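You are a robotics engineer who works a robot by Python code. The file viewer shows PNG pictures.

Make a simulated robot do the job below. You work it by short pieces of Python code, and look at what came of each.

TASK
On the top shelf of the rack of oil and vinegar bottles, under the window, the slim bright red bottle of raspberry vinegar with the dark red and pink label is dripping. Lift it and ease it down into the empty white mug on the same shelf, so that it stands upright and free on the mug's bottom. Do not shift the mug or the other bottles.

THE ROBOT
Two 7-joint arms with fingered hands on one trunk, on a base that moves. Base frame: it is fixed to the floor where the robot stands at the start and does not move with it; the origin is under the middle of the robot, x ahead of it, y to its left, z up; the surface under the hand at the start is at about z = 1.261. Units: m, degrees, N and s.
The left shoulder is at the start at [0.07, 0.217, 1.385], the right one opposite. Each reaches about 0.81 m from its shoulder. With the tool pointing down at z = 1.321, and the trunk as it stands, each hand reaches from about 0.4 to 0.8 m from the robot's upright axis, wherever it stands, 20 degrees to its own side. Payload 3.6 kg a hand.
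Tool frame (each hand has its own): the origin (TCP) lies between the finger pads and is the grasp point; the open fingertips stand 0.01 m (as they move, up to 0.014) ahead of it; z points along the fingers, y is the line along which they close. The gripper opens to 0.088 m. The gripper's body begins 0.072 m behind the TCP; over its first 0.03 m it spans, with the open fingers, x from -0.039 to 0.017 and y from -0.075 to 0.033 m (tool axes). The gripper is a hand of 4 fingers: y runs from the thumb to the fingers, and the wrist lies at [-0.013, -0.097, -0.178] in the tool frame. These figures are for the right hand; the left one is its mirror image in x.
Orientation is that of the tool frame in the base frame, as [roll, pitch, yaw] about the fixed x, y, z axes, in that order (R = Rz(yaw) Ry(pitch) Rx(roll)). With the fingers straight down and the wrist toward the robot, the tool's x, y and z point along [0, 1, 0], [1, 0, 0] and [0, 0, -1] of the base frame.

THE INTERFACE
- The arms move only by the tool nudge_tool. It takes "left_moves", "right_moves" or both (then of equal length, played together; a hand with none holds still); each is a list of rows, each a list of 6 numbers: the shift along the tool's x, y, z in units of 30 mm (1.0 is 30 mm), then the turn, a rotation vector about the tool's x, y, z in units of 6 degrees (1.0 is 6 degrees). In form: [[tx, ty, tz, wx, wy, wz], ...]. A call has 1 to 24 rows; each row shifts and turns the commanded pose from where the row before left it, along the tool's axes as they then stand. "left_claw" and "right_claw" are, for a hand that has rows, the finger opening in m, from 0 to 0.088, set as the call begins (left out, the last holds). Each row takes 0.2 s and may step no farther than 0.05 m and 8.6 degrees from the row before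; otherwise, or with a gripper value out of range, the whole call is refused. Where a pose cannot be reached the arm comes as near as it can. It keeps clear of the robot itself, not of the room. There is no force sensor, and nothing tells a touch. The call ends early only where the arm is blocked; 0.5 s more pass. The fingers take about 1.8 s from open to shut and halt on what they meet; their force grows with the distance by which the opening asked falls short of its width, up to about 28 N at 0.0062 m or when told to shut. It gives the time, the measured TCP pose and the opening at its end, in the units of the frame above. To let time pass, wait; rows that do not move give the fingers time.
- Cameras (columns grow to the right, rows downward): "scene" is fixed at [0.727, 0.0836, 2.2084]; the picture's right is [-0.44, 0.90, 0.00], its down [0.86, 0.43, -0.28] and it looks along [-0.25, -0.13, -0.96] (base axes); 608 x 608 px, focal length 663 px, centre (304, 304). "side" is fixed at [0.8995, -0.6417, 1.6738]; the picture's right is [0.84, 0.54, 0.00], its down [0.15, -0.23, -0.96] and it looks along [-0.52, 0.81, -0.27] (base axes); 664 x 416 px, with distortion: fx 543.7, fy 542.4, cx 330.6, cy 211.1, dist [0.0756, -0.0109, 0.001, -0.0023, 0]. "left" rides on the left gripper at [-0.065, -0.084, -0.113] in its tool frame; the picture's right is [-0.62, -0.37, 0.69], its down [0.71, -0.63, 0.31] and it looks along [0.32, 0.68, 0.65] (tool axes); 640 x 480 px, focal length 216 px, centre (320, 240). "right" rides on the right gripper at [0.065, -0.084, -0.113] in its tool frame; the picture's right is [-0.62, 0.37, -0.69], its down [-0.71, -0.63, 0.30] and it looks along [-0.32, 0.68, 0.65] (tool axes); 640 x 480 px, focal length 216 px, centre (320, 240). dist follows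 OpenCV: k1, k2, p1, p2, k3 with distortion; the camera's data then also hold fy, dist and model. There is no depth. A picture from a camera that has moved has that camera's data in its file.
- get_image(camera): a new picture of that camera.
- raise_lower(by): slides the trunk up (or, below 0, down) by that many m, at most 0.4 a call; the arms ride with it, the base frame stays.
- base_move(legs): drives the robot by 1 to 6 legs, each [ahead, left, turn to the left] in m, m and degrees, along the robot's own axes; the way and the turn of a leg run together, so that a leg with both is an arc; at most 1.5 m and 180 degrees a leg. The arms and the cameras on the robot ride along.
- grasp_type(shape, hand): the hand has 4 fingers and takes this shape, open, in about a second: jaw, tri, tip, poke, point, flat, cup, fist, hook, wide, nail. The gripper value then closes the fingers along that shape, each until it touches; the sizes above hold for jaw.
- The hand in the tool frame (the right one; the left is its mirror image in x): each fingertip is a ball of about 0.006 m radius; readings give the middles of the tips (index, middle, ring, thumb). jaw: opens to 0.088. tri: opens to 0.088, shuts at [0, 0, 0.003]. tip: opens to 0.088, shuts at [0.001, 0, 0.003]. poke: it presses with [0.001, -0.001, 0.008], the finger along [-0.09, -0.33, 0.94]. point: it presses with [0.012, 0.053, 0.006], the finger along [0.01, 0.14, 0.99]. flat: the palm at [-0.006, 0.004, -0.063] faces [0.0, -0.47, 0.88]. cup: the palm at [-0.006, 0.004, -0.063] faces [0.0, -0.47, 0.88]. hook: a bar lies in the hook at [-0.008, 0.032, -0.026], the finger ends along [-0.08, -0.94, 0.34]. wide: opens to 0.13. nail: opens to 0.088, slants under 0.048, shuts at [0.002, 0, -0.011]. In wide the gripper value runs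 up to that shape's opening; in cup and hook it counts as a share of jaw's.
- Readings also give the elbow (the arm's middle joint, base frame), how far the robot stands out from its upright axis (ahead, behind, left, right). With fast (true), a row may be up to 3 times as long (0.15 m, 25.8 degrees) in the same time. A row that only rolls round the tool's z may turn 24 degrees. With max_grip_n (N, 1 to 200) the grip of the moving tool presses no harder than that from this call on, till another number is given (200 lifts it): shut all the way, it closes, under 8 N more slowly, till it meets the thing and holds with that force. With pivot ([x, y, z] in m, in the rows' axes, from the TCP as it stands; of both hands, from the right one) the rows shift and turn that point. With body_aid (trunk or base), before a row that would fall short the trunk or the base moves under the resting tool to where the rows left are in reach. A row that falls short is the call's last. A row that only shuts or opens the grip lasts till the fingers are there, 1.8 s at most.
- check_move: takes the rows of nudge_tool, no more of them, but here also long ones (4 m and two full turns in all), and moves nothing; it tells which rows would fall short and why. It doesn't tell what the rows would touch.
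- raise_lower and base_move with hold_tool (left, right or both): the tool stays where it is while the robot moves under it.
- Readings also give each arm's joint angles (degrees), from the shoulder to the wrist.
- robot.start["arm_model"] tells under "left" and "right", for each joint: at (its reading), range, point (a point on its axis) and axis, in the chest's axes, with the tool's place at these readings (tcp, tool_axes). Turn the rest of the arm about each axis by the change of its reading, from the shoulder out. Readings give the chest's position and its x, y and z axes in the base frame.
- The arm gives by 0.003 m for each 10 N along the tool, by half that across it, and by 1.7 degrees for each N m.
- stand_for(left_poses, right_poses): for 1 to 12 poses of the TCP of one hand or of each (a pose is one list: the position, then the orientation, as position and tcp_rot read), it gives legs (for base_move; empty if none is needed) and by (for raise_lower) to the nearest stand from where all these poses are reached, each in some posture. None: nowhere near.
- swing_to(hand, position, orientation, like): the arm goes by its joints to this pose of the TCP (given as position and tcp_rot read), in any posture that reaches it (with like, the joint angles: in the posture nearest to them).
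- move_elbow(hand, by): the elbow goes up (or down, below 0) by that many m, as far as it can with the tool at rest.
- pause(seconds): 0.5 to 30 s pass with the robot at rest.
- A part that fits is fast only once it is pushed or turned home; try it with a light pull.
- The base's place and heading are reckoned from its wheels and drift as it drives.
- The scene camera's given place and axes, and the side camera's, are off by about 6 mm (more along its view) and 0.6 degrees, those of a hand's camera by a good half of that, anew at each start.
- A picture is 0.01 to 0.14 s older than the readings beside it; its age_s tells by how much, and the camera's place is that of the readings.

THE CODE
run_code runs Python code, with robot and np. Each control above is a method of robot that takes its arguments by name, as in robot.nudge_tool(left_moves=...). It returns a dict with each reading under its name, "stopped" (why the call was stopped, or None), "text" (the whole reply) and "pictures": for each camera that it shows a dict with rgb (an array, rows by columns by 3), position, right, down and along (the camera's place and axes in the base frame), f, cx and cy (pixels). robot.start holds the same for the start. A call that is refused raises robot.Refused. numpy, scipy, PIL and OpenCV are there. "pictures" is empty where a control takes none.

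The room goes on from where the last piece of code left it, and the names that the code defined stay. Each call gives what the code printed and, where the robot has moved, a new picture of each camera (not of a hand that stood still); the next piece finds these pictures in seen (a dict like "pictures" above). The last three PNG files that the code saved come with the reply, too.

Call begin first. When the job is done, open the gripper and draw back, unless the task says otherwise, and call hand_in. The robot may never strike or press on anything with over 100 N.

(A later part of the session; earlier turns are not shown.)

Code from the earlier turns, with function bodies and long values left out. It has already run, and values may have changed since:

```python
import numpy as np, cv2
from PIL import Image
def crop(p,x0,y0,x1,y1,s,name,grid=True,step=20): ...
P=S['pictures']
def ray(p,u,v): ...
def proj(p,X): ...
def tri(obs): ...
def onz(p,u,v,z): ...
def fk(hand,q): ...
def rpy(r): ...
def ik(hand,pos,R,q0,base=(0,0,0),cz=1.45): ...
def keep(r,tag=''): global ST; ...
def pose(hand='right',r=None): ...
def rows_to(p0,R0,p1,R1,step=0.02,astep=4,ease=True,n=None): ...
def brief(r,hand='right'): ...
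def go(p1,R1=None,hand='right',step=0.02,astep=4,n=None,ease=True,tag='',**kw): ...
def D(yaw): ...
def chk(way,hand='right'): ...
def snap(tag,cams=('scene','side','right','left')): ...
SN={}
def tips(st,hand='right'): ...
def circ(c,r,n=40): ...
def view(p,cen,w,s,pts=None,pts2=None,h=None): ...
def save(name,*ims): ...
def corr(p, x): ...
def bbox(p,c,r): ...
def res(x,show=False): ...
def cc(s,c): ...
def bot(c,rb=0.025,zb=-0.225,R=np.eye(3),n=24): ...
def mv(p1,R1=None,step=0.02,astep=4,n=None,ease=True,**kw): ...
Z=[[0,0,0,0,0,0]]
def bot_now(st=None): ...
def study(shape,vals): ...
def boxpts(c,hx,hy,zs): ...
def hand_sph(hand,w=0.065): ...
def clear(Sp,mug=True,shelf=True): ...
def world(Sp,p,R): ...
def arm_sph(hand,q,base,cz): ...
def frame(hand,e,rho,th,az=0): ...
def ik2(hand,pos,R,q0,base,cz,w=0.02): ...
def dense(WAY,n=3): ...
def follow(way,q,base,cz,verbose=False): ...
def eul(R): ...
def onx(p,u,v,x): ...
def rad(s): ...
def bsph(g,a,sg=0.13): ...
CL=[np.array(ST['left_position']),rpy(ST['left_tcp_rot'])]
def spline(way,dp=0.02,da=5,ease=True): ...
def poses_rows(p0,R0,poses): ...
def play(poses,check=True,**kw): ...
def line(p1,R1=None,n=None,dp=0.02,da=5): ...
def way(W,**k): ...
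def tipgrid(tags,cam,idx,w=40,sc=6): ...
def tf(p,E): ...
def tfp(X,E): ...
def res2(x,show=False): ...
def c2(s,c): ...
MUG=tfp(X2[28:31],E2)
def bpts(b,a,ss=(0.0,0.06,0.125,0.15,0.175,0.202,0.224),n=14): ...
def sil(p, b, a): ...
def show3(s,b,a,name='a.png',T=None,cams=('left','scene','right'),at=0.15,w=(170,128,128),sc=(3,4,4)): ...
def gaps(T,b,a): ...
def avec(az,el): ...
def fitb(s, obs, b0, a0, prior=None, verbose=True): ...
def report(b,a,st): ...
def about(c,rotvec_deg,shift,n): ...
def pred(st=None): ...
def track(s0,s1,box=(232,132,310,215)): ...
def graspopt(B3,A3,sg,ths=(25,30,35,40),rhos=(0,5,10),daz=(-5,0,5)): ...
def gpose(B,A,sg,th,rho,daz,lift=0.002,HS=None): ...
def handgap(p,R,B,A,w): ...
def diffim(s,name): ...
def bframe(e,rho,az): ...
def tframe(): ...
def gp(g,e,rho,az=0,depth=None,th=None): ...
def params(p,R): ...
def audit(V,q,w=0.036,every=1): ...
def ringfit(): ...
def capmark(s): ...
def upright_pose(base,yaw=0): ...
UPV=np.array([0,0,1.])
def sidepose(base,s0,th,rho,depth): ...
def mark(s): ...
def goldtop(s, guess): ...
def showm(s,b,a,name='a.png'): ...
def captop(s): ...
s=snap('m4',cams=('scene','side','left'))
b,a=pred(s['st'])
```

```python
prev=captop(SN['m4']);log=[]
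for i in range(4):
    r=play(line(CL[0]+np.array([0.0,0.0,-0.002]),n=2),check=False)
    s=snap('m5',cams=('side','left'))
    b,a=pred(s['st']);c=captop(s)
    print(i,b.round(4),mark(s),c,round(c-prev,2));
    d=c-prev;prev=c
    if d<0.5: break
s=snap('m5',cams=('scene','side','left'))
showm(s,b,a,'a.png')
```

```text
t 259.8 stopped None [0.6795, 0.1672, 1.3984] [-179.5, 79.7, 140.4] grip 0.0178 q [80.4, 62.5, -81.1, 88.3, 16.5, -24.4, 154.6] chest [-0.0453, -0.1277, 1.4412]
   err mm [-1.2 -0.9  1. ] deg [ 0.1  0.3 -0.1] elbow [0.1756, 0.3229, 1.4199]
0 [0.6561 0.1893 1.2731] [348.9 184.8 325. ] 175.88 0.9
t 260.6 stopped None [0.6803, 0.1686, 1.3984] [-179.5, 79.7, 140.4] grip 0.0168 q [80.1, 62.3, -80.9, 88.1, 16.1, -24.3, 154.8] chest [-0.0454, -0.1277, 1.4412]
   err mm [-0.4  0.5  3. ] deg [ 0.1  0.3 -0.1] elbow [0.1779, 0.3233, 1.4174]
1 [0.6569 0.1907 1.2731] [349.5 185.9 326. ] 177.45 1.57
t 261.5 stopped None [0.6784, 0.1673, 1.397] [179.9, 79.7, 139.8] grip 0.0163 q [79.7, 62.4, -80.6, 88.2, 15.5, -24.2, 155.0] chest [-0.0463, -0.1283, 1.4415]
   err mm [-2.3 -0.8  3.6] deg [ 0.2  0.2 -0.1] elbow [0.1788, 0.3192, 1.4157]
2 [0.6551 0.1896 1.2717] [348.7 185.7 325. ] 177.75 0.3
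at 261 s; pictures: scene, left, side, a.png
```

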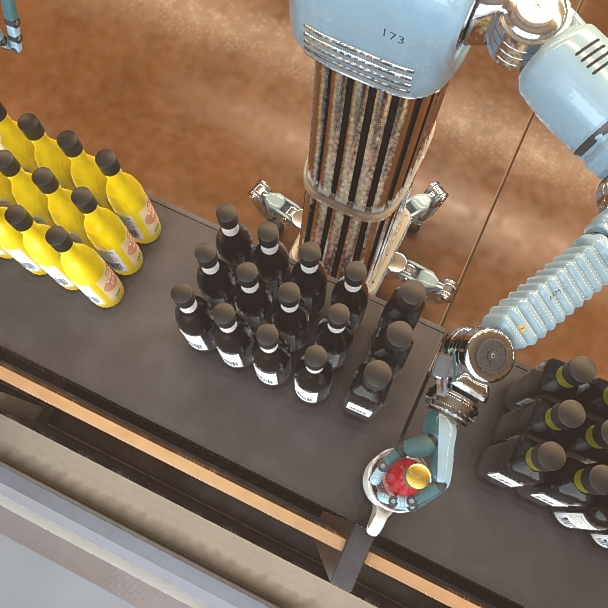

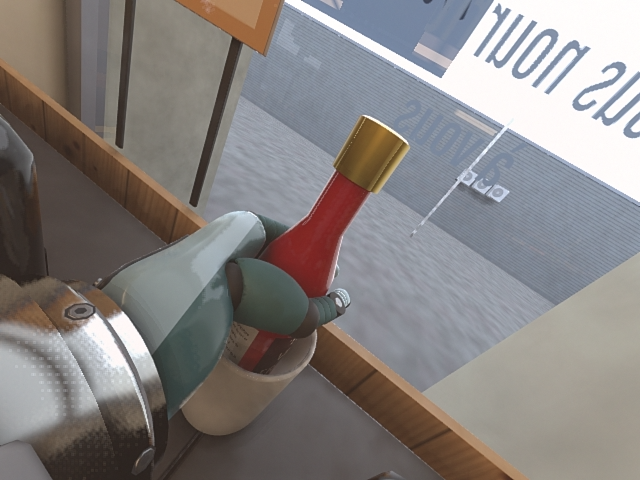

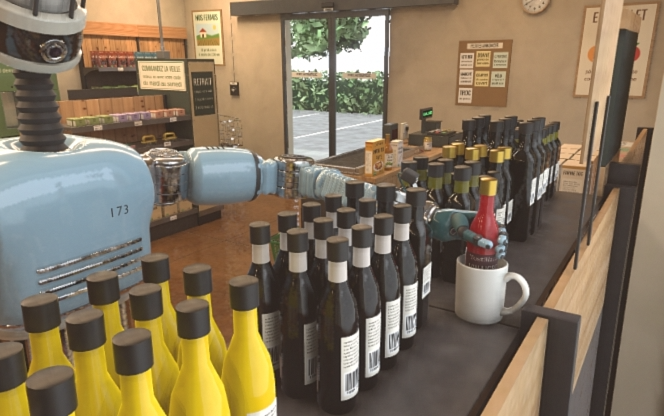

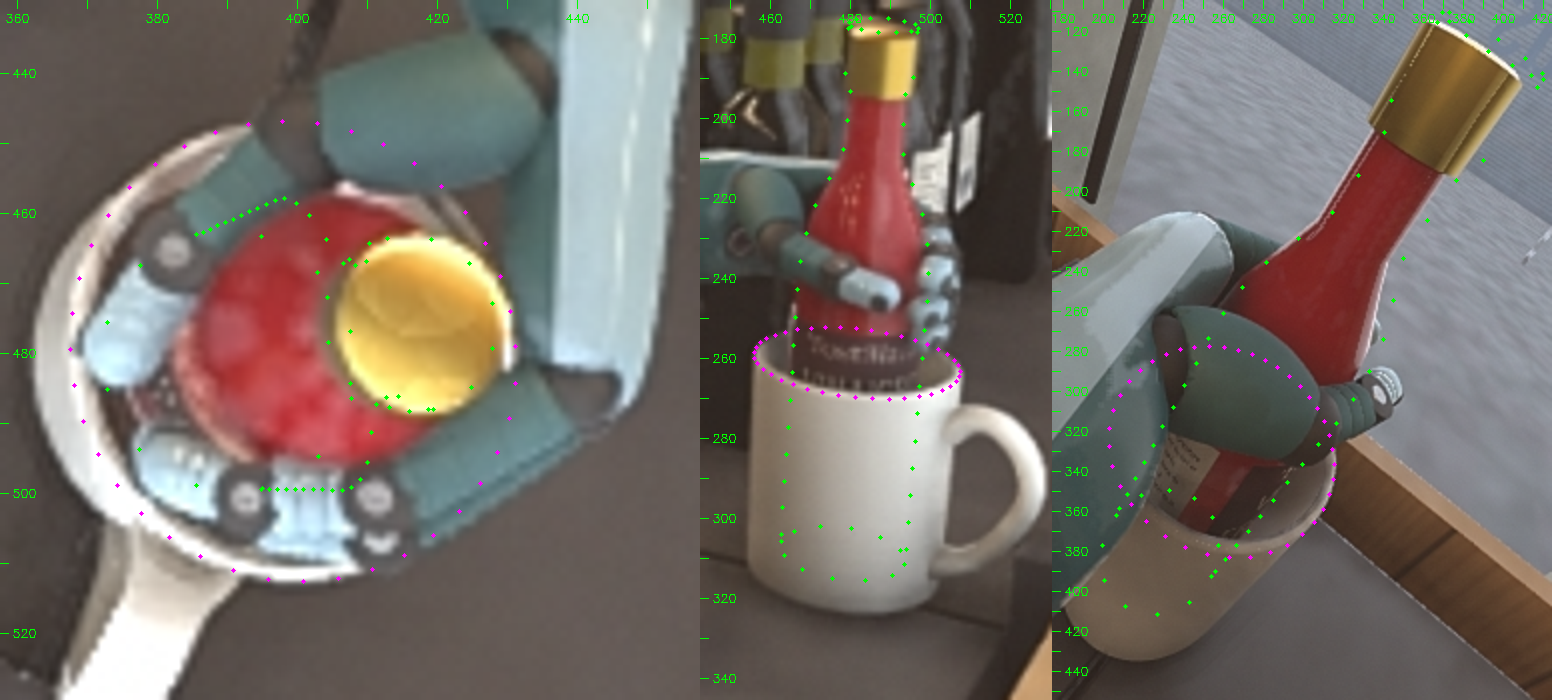

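```python
T=tips(ST,'left');print(np.round(T,4), 'above rim', ((np.array(T)[:,2]-0.006-MUG[2])*1000).round(1), 'radial',np.linalg.norm(np.array(T)[:,:2]-MUG[:2],axis=1).round(4))
for i in range(1):
    r=play(line(CL[0]+np.array([0.0,0.0,-0.0015]),n=2),check=False)
    s=snap('m6',cams=('side','left'))
    b,a=pred(s['st']);c=captop(s)
    print(i,b.round(4),mark(s),c,round(c-prev,2));
    d=c-prev;prev=c
T=tips(ST,'left');print('above rim', ((np.array(T)[:,2]-0.006-MUG[2])*1000).round(1))
s=snap('m6',cams=('scene','side','left'))
showm(s,b,a,'a.png')
```

```text
[[0.687  0.175  1.4014]
 [0.6839 0.1739 1.3869]
 [0.6836 0.1806 1.3749]
 [0.672  0.1591 1.3969]] above rim [39.5 25.1 13.  35.1] radial [0.0357 0.0335 0.0304 0.0357]
t 262.1 stopped None [0.6768, 0.1694, 1.3971] [178.6, 79.6, 138.5] grip 0.0163 q [79.5, 62.5, -80.6, 88.3, 15.3, -24.3, 155.0] chest [-0.0483, -0.1289, 1.4413]
   err mm [-3.9  1.3  5.2] deg [ 0.4  0.1 -0.1] elbow [0.1731, 0.3212, 1.4199]
0 [0.6537 0.1922 1.2719] [347.9 185.1 325. ] 177.99 0.24
above rim [39.7 25.2 13.1 35.1]
at 262 s; pictures: scene, side, a.png
```

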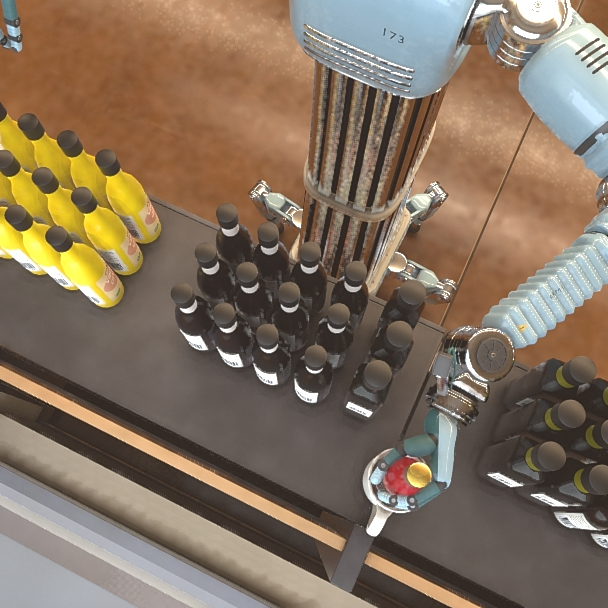

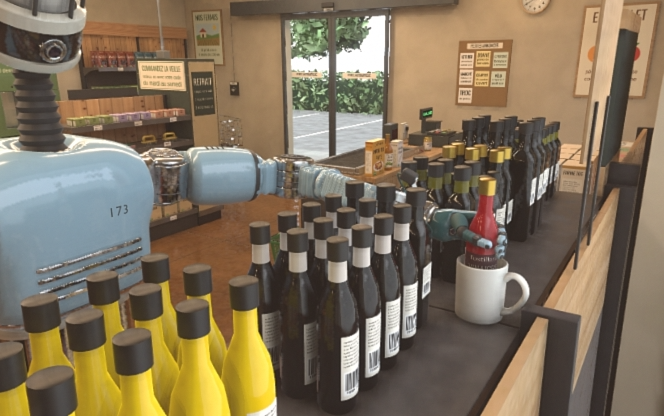

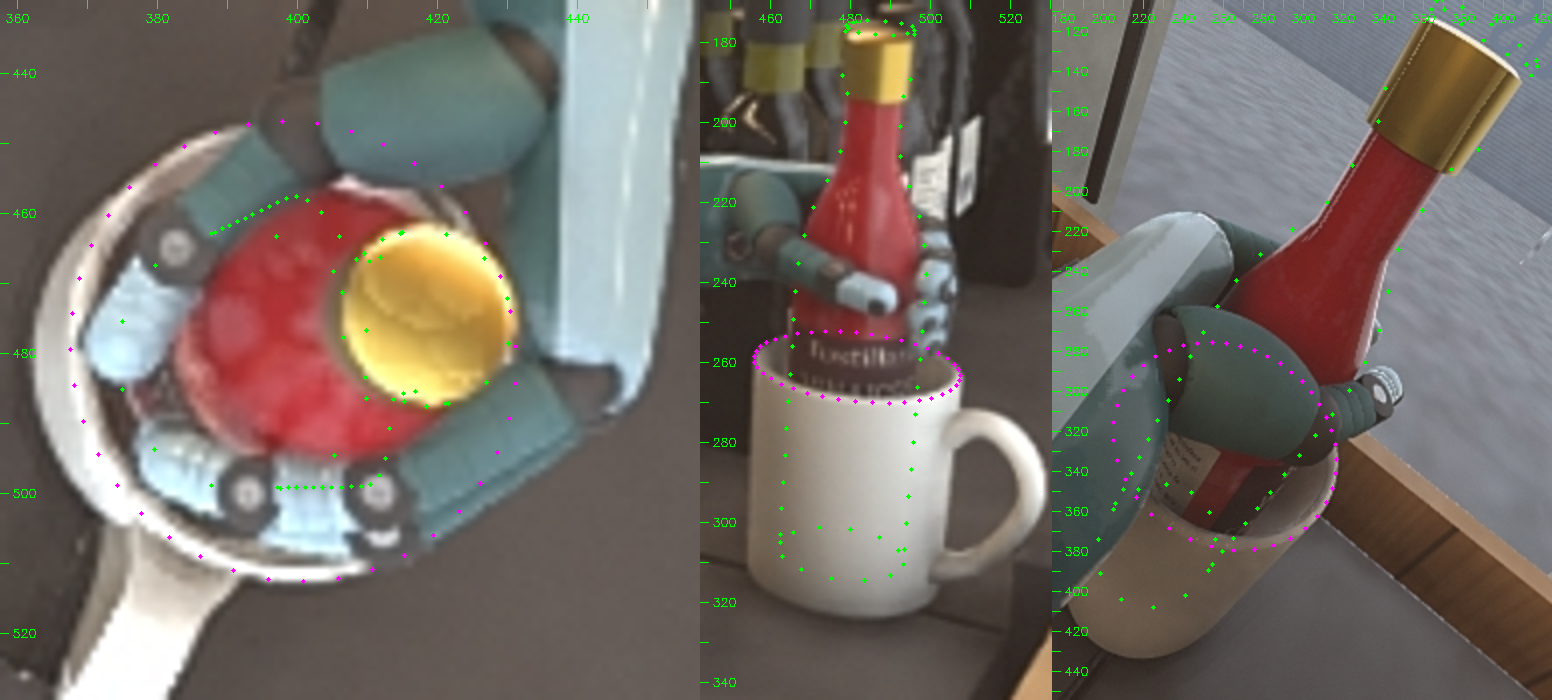

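```python
r=play(line(CL[0]+np.array([-0.001,0.0,0.002]),n=2),check=False)
s=snap('m7',cams=('side','left'));print(mark(s),captop(s))
for f in (10,4,1.5):
    r=keep(robot.nudge_tool(left_moves=Z*2,left_claw=0.0,max_grip_n=f));brief(r,'left')
    s=snap('m7',cams=('side','left'));print(f,mark(s),captop(s))
for w in (0.03,0.04):
    r=keep(robot.nudge_tool(left_moves=Z*2,left_claw=w,max_grip_n=1.5));brief(r,'left')
    s=snap('m7',cams=('side','left'));print(w,mark(s),captop(s))
s=snap('m7',cams=('scene','side','left'))
showm(s,np.array([MUG[0],MUG[1],1.269]),UPV,'a.png')
```

```text
t 263.0 stopped None [0.6766, 0.1681, 1.3971] [179.1, 79.6, 139.1] grip 0.0164 q [79.6, 62.8, -80.5, 88.8, 15.5, -24.4, 154.9] chest [-0.0465, -0.1278, 1.4427]
   err mm [-3.1  0.   3.2] deg [ 0.4  0.2 -0. ] elbow [0.1754, 0.3191, 1.4188]
[347.2 185.4 325. ] 180.97
t 263.8 stopped None [0.6764, 0.1679, 1.3972] [179.3, 79.5, 139.1] grip 0.0165 q [79.5, 62.8, -80.5, 88.8, 15.6, -24.4, 154.9] chest [-0.0467, -0.1281, 1.4427]
10 [347.4 186.  325. ] 181.01
t 264.7 stopped None [0.6764, 0.1678, 1.397] [179.8, 79.4, 139.7] grip 0.018 q [79.7, 62.8, -80.6, 88.8, 15.9, -24.5, 154.8] chest [-0.0466, -0.1281, 1.4427]
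4 [347.  185.9 325. ] 181.12
t 265.6 stopped None [0.6764, 0.168, 1.3972] [179.8, 79.4, 139.7] grip 0.0165 q [79.7, 62.8, -80.7, 88.8, 16.0, -24.5, 154.7] chest [-0.0466, -0.1281, 1.4427]
1.5 [346.8 186.3 325. ] 181.0
t 267.5 stopped None [0.6788, 0.1684, 1.3952] [-179.4, 79.5, 140.5] grip 0.0297 q [79.6, 62.6, -80.7, 88.5, 15.9, -24.3, 154.7] chest [-0.0466, -0.1282, 1.4427]
0.03 [347.8 184.3 326. ] 180.93
t 268.5 stopped None [0.6788, 0.1685, 1.3951] [-179.9, 79.5, 139.9] grip 0.0383 q [79.6, 62.6, -80.7, 88.5, 15.9, -24.4, 154.7] chest [-0.0465, -0.1282, 1.4427]
0.04 [347.8 184.2 325. ] 180.93
at 269 s; pictures: scene, left, side, a.png
```

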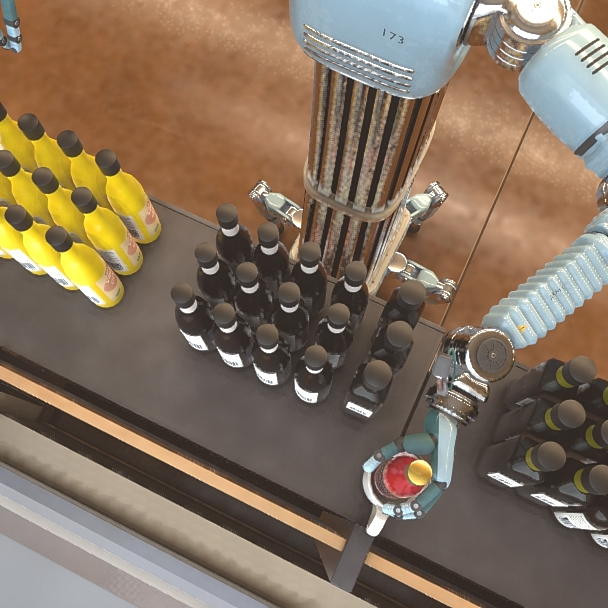

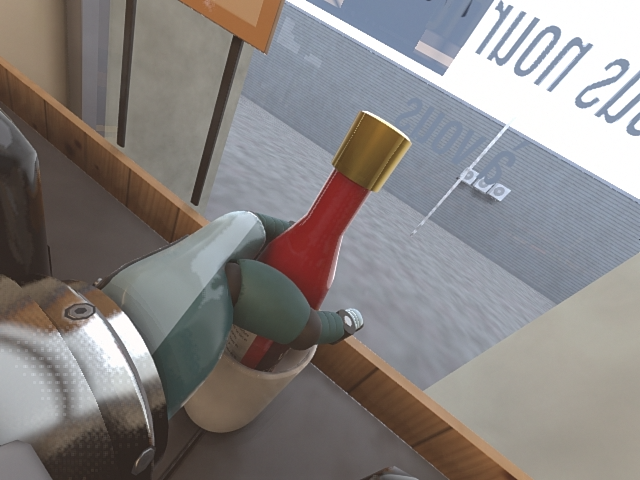

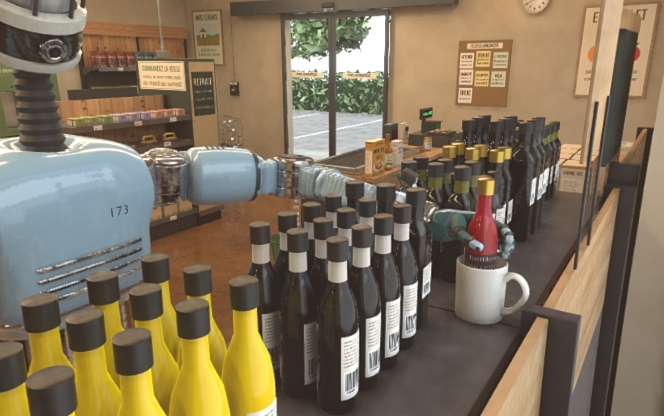

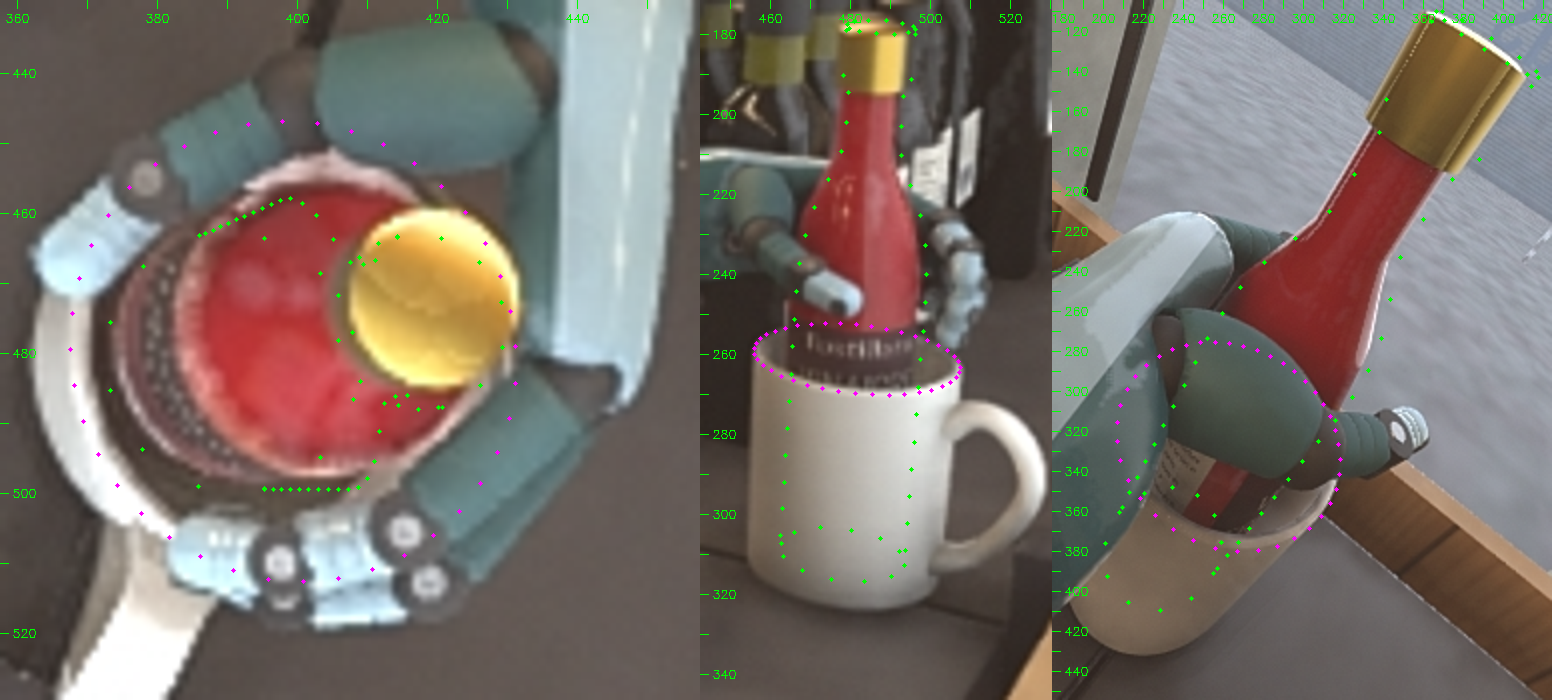

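```python
for w in (0.055,0.072):
    r=keep(robot.nudge_tool(left_moves=Z*2,left_claw=w,max_grip_n=1.5));brief(r,'left')
s=snap('m8',cams=('scene','side','left'))
B=np.array([0.6508,0.1905,1.269])
showm(s,B,UPV,'a.png')
p,R=pose('left',ST)
print(handgap(p,R,B,UPV,0.072))
d=np.array([0.766,-0.643,0])
for back in (0,0.005,0.01):
  print(back,[handgap(p-d*back*min(1,dz/0.02)+[0,0,dz],R,B,UPV,0.072)[0] for dz in (0,0.01,0.02,0.04,0.06,0.08,0.1,0.12,0.14,0.16)])
```

```text
t 269.5 stopped None [0.6787, 0.1685, 1.3952] [-179.9, 79.5, 139.9] grip 0.0538 q [79.6, 62.6, -80.7, 88.5, 15.9, -24.4, 154.7] chest [-0.0466, -0.1282, 1.4427]
t 270.5 stopped None [0.6788, 0.1685, 1.3952] [-179.9, 79.5, 139.9] grip 0.0722 q [79.6, 62.6, -80.7, 88.5, 15.9, -24.4, 154.7] chest [-0.0465, -0.1282, 1.4427]
(np.float64(-0.2), 33)
0 [np.float64(-0.2), np.float64(1.8), np.float64(4.6), np.float64(10.3), np.float64(12.7), np.float64(10.3), np.float64(11.9), np.float64(16.6), np.float64(24.9), np.float64(37.7)]
0.005 [np.float64(-0.2), np.float64(2.6), np.float64(6.7), np.float64(12.4), np.float64(14.5), np.float64(12.1), np.float64(13.6), np.float64(20.4), np.float64(26.5), np.float64(39.0)]
0.01 [np.float64(-0.2), np.float64(3.5), np.float64(8.4), np.float64(14.8), np.float64(16.8), np.float64(14.4), np.float64(15.6), np.float64(22.7), np.float64(28.6), np.float64(40.2)]
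at 271 s; pictures: scene, left, side, a.png
```

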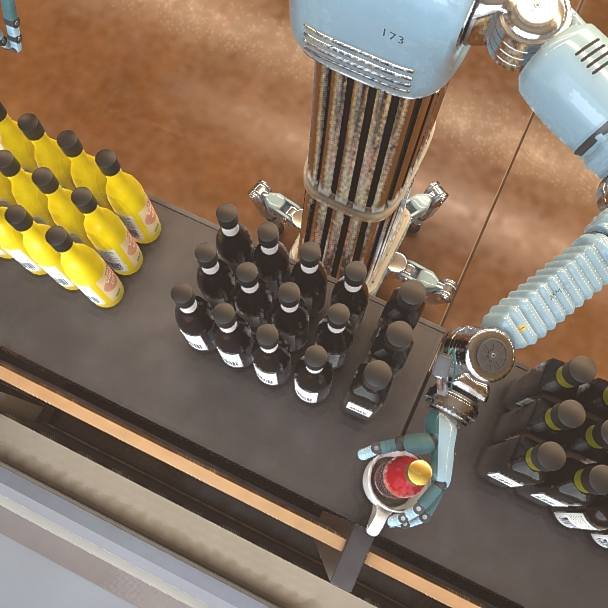

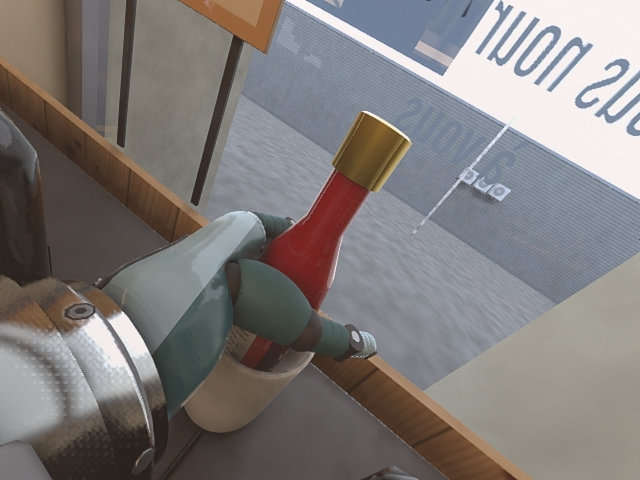

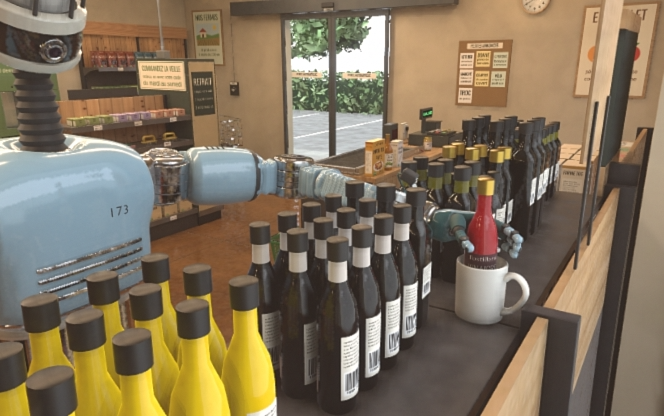

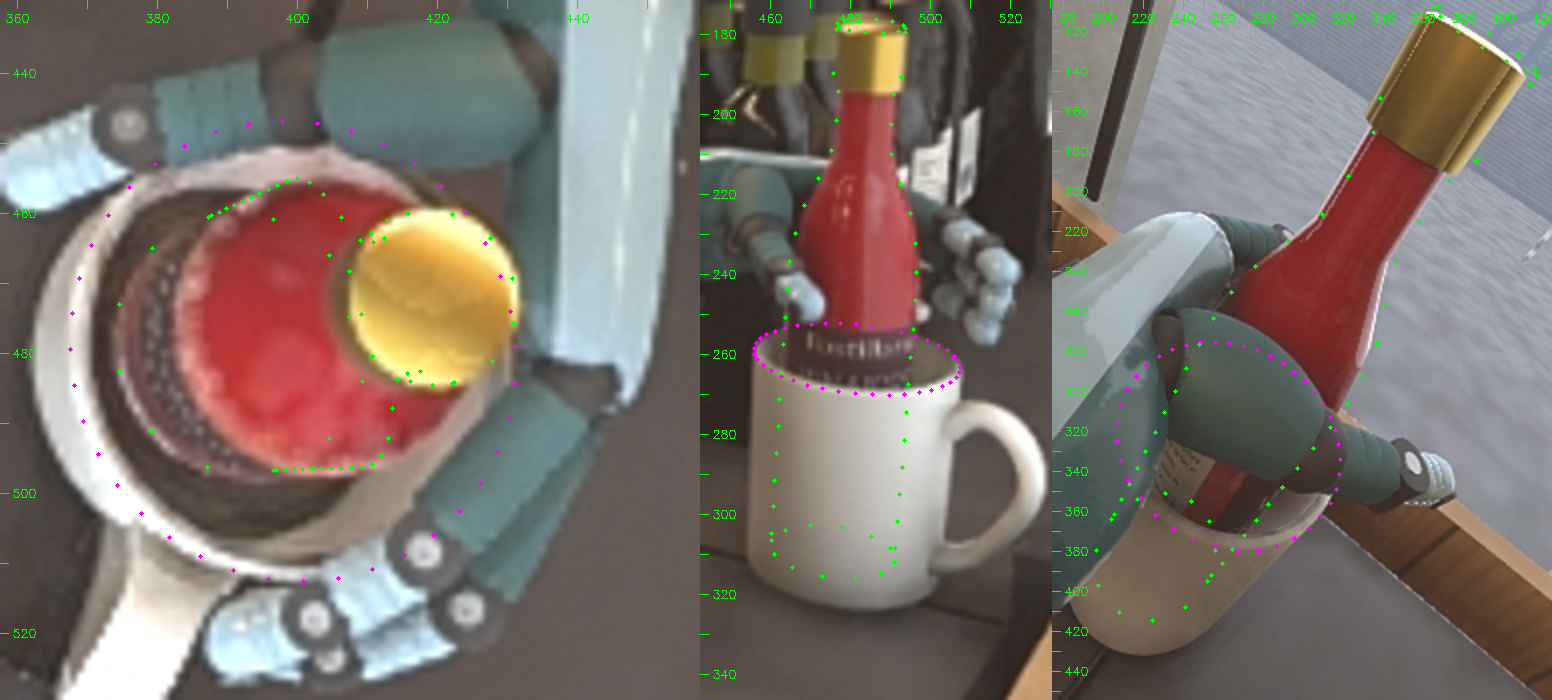

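```python
yv=CL[1][:,1].copy()
def off(dz): 
    k=min(1,dz/0.012);return -d*0.006*k-yv*0.004*k+np.array([0,0,dz])
for dz in (0,0.006,0.012,0.02,0.04,0.06,0.08,0.1,0.12,0.14,0.16,0.18):
    q=p+off(dz);print(dz,handgap(q,R,B,UPV,0.072),clear(world(hand_sph('left',0.072),q,R)))
p0=CL[0].copy()
path=[(p0+off(dz),CL[1]) for dz in (0.002,0.005,0.008,0.012,0.018,0.026,0.035,0.044,0.05)]
print(robot.check_move(left_moves=poses_rows(*CL,path+[(p0+off(0.18),CL[1])]))['text'])
```

```text
0 (np.float64(-0.2), 33) {'bot': (22, 52, (0.47, 0.11)), 'shelf': 98, 'mug': 11}
0.006 (np.float64(3.6), 33) {'bot': (22, 52, (0.47, 0.11)), 'shelf': 104, 'mug': 16}
0.012 (np.float64(5.1), 24) {'bot': (22, 52, (0.47, 0.11)), 'shelf': 110, 'mug': 22}
0.02 (np.float64(5.7), 24) {'bot': (23, 52, (0.47, 0.11)), 'shelf': 118, 'mug': 30}
0.04 (np.float64(9.3), 24) {'bot': (28, 52, (0.47, 0.11)), 'shelf': 138, 'mug': 50}
0.06 (np.float64(14.6), 7) {'bot': (34, 52, (0.47, 0.11)), 'shelf': 158, 'mug': 70}
0.08 (np.float64(14.7), 7) {'bot': (34, 52, (0.47, 0.11)), 'shelf': 178, 'mug': 90}
0.1 (np.float64(17.1), 24) {'bot': (37, 52, (0.47, 0.11)), 'shelf': 198, 'mug': 110}
0.12 (np.float64(17.3), 24) {'bot': (45, 52, (0.47, 0.11)), 'shelf': 218, 'mug': 130}
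0.14 (np.float64(23.9), 24) {'bot': (55, 52, (0.47, 0.11)), 'shelf': 238, 'mug': 150}
0.16 (np.float64(36.9), 24) {'bot': (68, 52, (0.47, 0.11)), 'shelf': 258, 'mug': 170}
0.18 (np.float64(53.1), 21) {'bot': (83, 52, (0.47, 0.11)), 'shelf': 278, 'mug': 190}
every row is in reach
left fingertips at the last pose, as now bent (base frame): [[0.702, 0.198, 1.58], [0.7, 0.2, 1.566], [0.696, 0.204, 1.553], [0.647, 0.134, 1.575]]
at 271 s; pictures: scene, side
```

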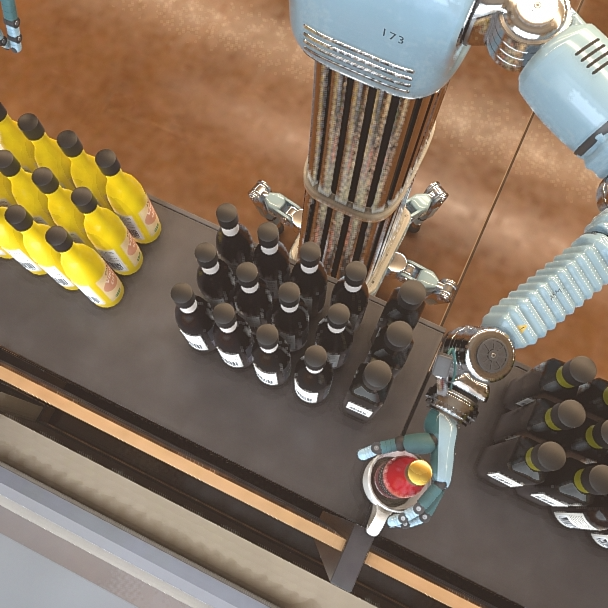

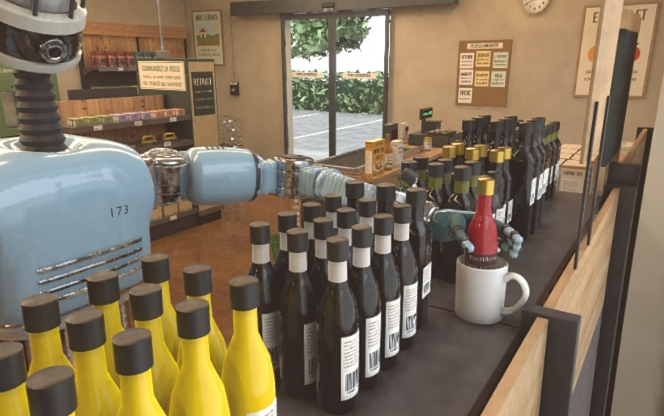

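```python
r=play(path)
s=snap('m9',cams=('scene','side','left'))
showm(s,B,UPV,'a.png')
```

```text
t 272.7 stopped None [0.6721, 0.1686, 1.4457] [-179.4, 79.5, 140.5] grip 0.0722 q [86.8, 63.8, -81.9, 90.1, 28.6, -27.2, 144.4] chest [-0.0467, -0.1282, 1.4427]
   err mm [-0.4 -0.3  1.8] deg [ 0.2  0.5 -0.1] elbow [0.1721, 0.3245, 1.4347]
at 273 s; pictures: scene, left, side, a.png
```

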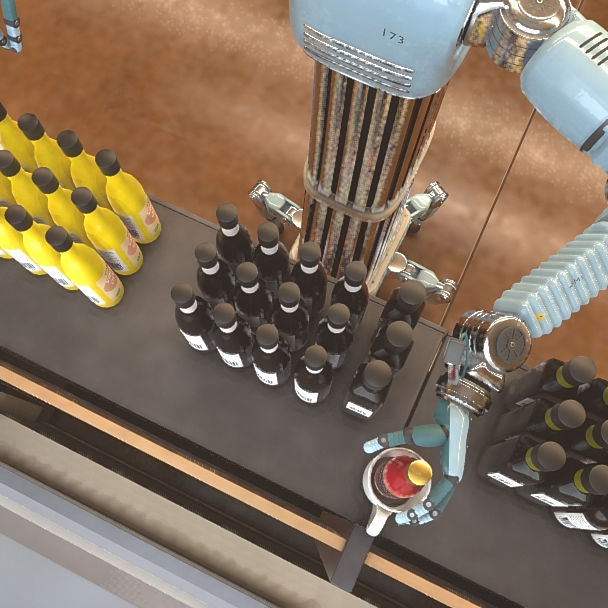

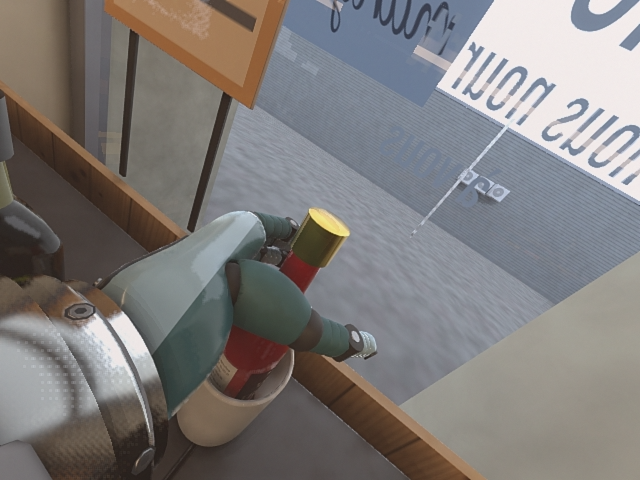

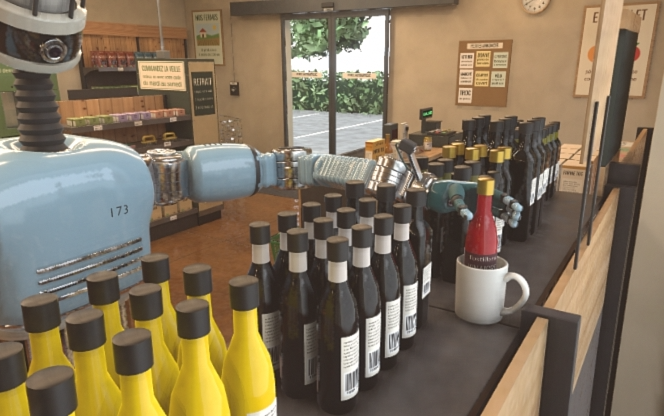

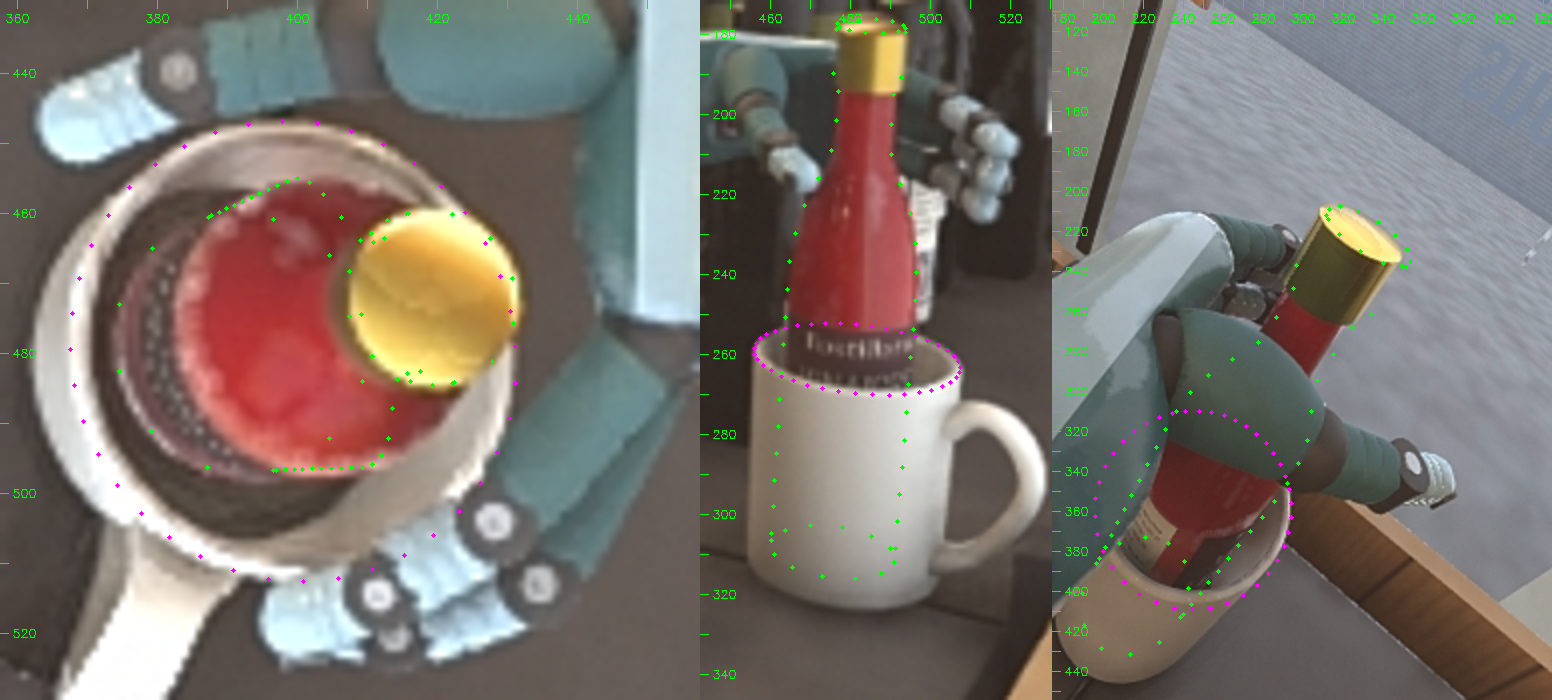

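```python
r=play(line(p0+off(0.21),dp=0.02))
r=keep(robot.nudge_tool(left_moves=Z*2,left_claw=0.088,max_grip_n=200));brief(r,'left')
print(clear(world(hand_sph('left',0.088),*pose('left',ST))))
for tgt in ([0.56,0.20,1.62],[0.52,0.22,1.63],[0.48,0.25,1.63]):
    print(tgt,robot.check_move(left_moves=poses_rows(*CL,line(tgt,dp=0.03)))['text'],clear(world(hand_sph('left',0.088),np.array(tgt),CL[1])))
```

```text
t 275.3 stopped None [0.6713, 0.1681, 1.6048] [-179.9, 79.5, 139.9] grip 0.0722 q [103.2, 56.6, -78.0, 79.5, 57.2, -38.7, 116.6] chest [-0.045, -0.1287, 1.4467]
   err mm [-1.2 -0.8  0.9] deg [ 0.3  0.4 -0.2] elbow [0.1959, 0.3021, 1.4891]
t 280.7 stopped None [0.6739, 0.1677, 1.6047] [-179.9, 79.5, 139.9] grip 0.0831 q [103.1, 56.6, -78.0, 79.5, 57.2, -38.7, 116.7] chest [-0.0447, -0.1287, 1.4467]
{'bot': (106, 52, (0.47, 0.11)), 'shelf': 307, 'mug': 219}
[0.56, 0.2, 1.62] every row is in reach
left fingertips at the last pose, as now bent (base frame): [[0.594, 0.235, 1.627], [0.593, 0.237, 1.612], [0.59, 0.242, 1.599], [0.529, 0.161, 1.622]] {'bot': (110, 22, (0.57, 0.32)), 'shelf': 326, 'mug': 239}
[0.52, 0.22, 1.63] every row is in reach
left fingertips at the last pose, as now bent (base frame): [[0.554, 0.256, 1.638], [0.553, 0.258, 1.623], [0.55, 0.262, 1.609], [0.489, 0.181, 1.632]] {'bot': (114, 22, (0.52, 0.32)), 'shelf': 338, 'mug': 260}
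[0.48, 0.25, 1.63] every row is in reach
left fingertips at the last pose, as now bent (base frame): [[0.514, 0.286, 1.638], [0.514, 0.287, 1.623], [0.51, 0.292, 1.609], [0.449, 0.211, 1.632]] {'bot': (111, 19, (0.52, 0.32)), 'shelf': 338, 'mug': 280}
at 281 s; pictures: scene, left, side
```

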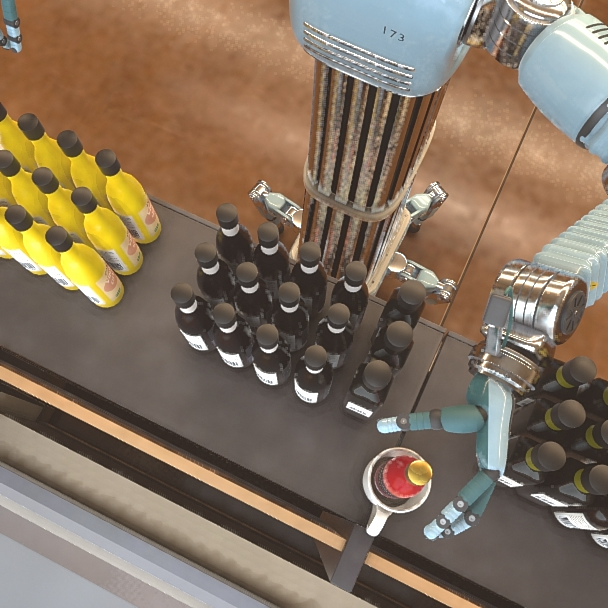

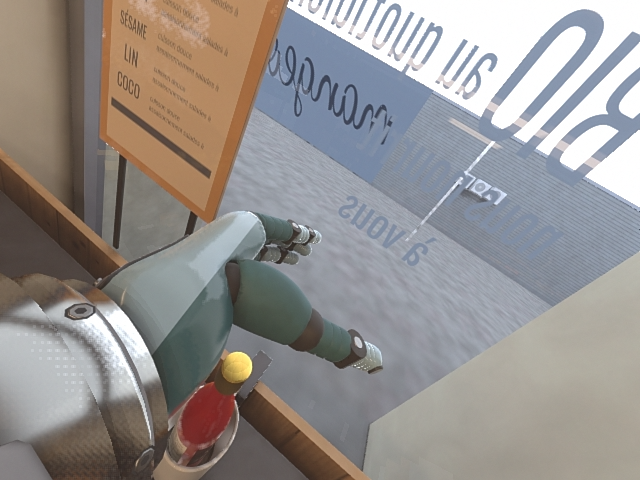

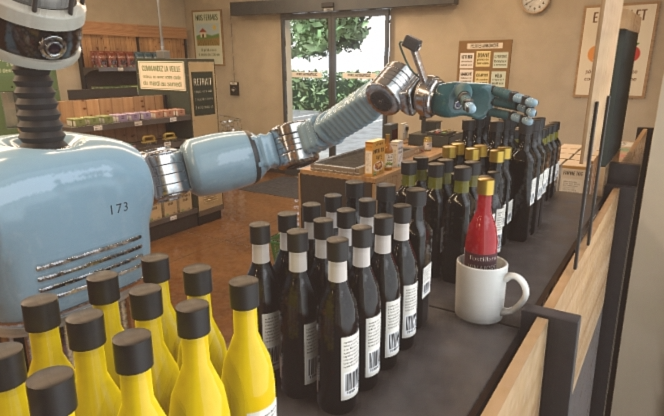

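```python
r=play(line([0.52,0.20,1.63],dp=0.025))
r=keep(robot.pause(seconds=3))
s=snap('fin',cams=('scene','side','left'))
diffim(s,'b.png')
ps,pd=c2(s,'scene'),c2(s,'side')
def crop(im,box,sc): return np.array(Image.fromarray(np.asarray(im)).crop(box).resize(((box[2]-box[0])*sc,(box[3]-box[1])*sc),Image.BICUBIC))
A=np.hstack([crop(P['scene']['rgb'],(345,435,455,545),5),crop(s['scene']['rgb'],(345,435,455,545),5)])
Bb=np.hstack([crop(P['side']['rgb'],(400,160,583,343),3),crop(s['side']['rgb'],(400,160,583,343),3)])
Image.fromarray(np.vstack([A[:,:1098],Bb])).save('a.png')
# mug shift by phase correlation on its lower body + handle
g=lambda im,b:cv2.cvtColor(np.asarray(im),cv2.COLOR_RGB2GRAY)[b[1]:b[3],b[0]:b[2]].astype(np.float32)
for cam,b in (('side',(450,272,540,330)),('scene',(355,505,400,545))):
    w=np.eye(2,3,dtype=np.float32)
    cc,w=cv2.findTransformECC(g(P[cam]['rgb'],b),g(s[cam]['rgb'],b),w,cv2.MOTION_TRANSLATION);print(cam,'mug shift px',w[:,2],cc)
```

```text
t 283.2 stopped None [0.5208, 0.1992, 1.6311] [-179.9, 79.5, 139.9] grip 0.0831 q [104.9, 82.9, -69.1, 110.4, 65.7, -49.8, 117.2] chest [-0.0448, -0.1287, 1.4467]
   err mm [ 0.8 -0.8  1.1] deg [ 0.3  0.4 -0.2] elbow [0.0834, 0.363, 1.4724]
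side mug shift px [-0.0302132   0.03902478] 0.9994788888056166
scene mug shift px [-0.2792514   0.17992887] 0.9944663766727425
at 286 s; pictures: scene, left, side, b.png, a.png
```

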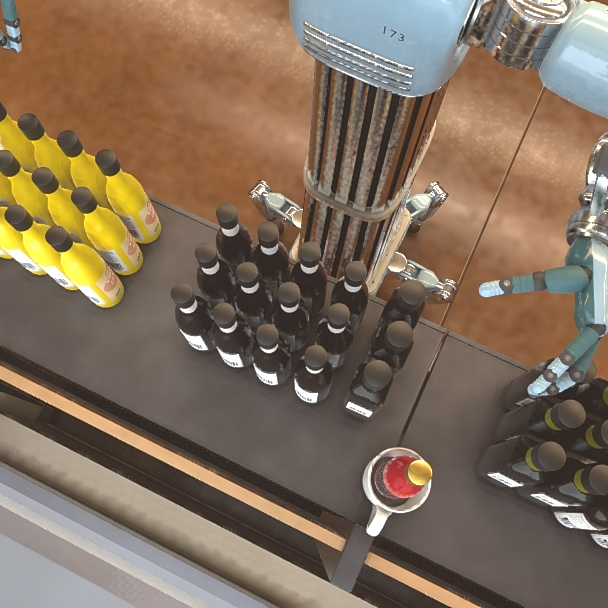

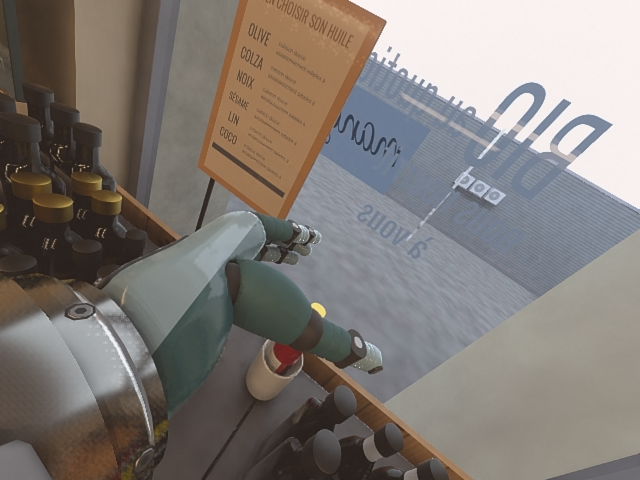

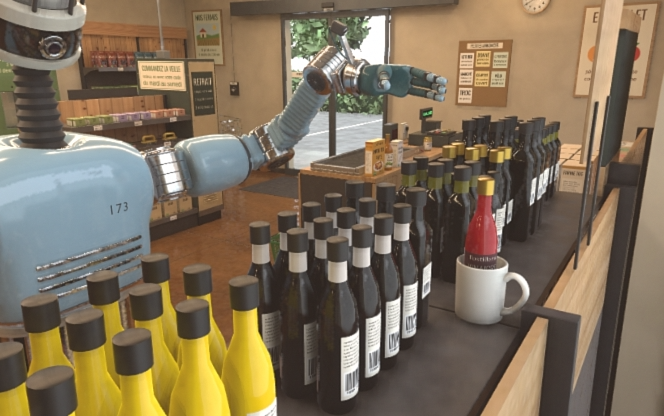

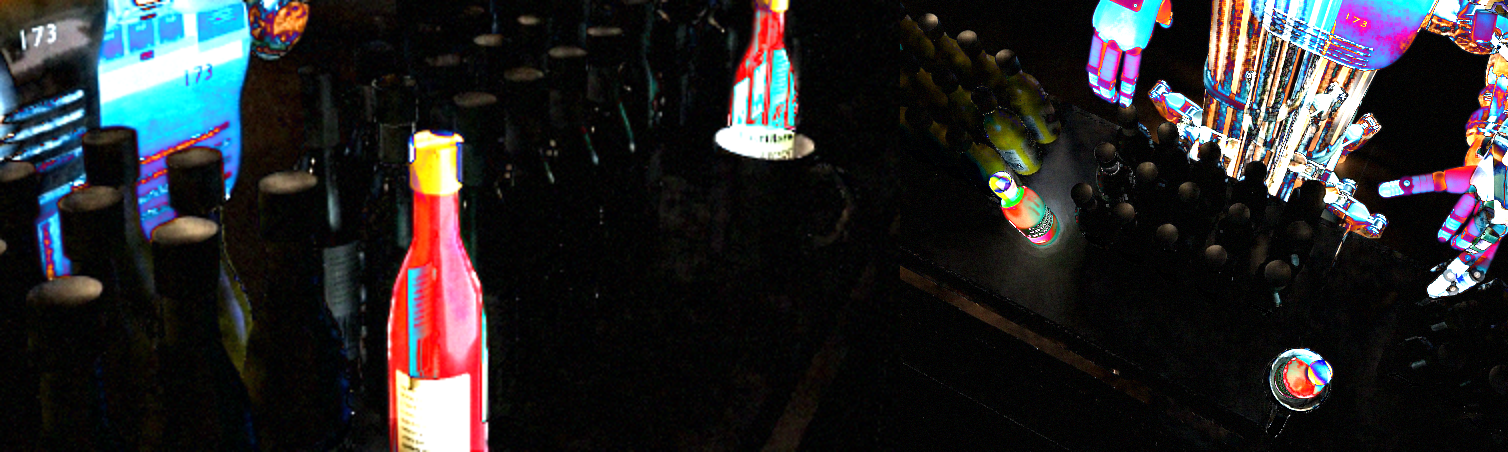

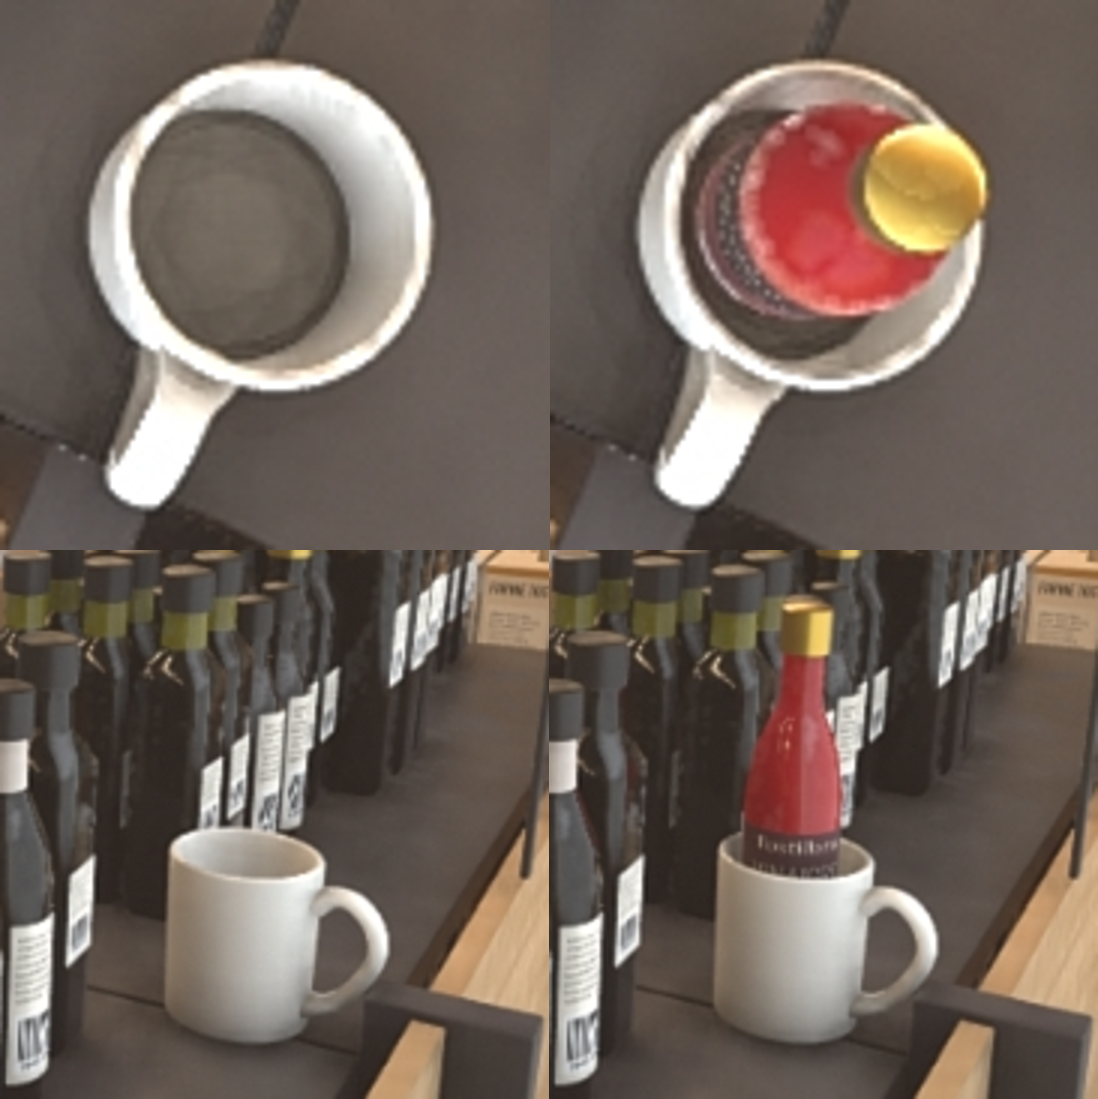

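Request:
hand_in()

```text
Handed in.
```

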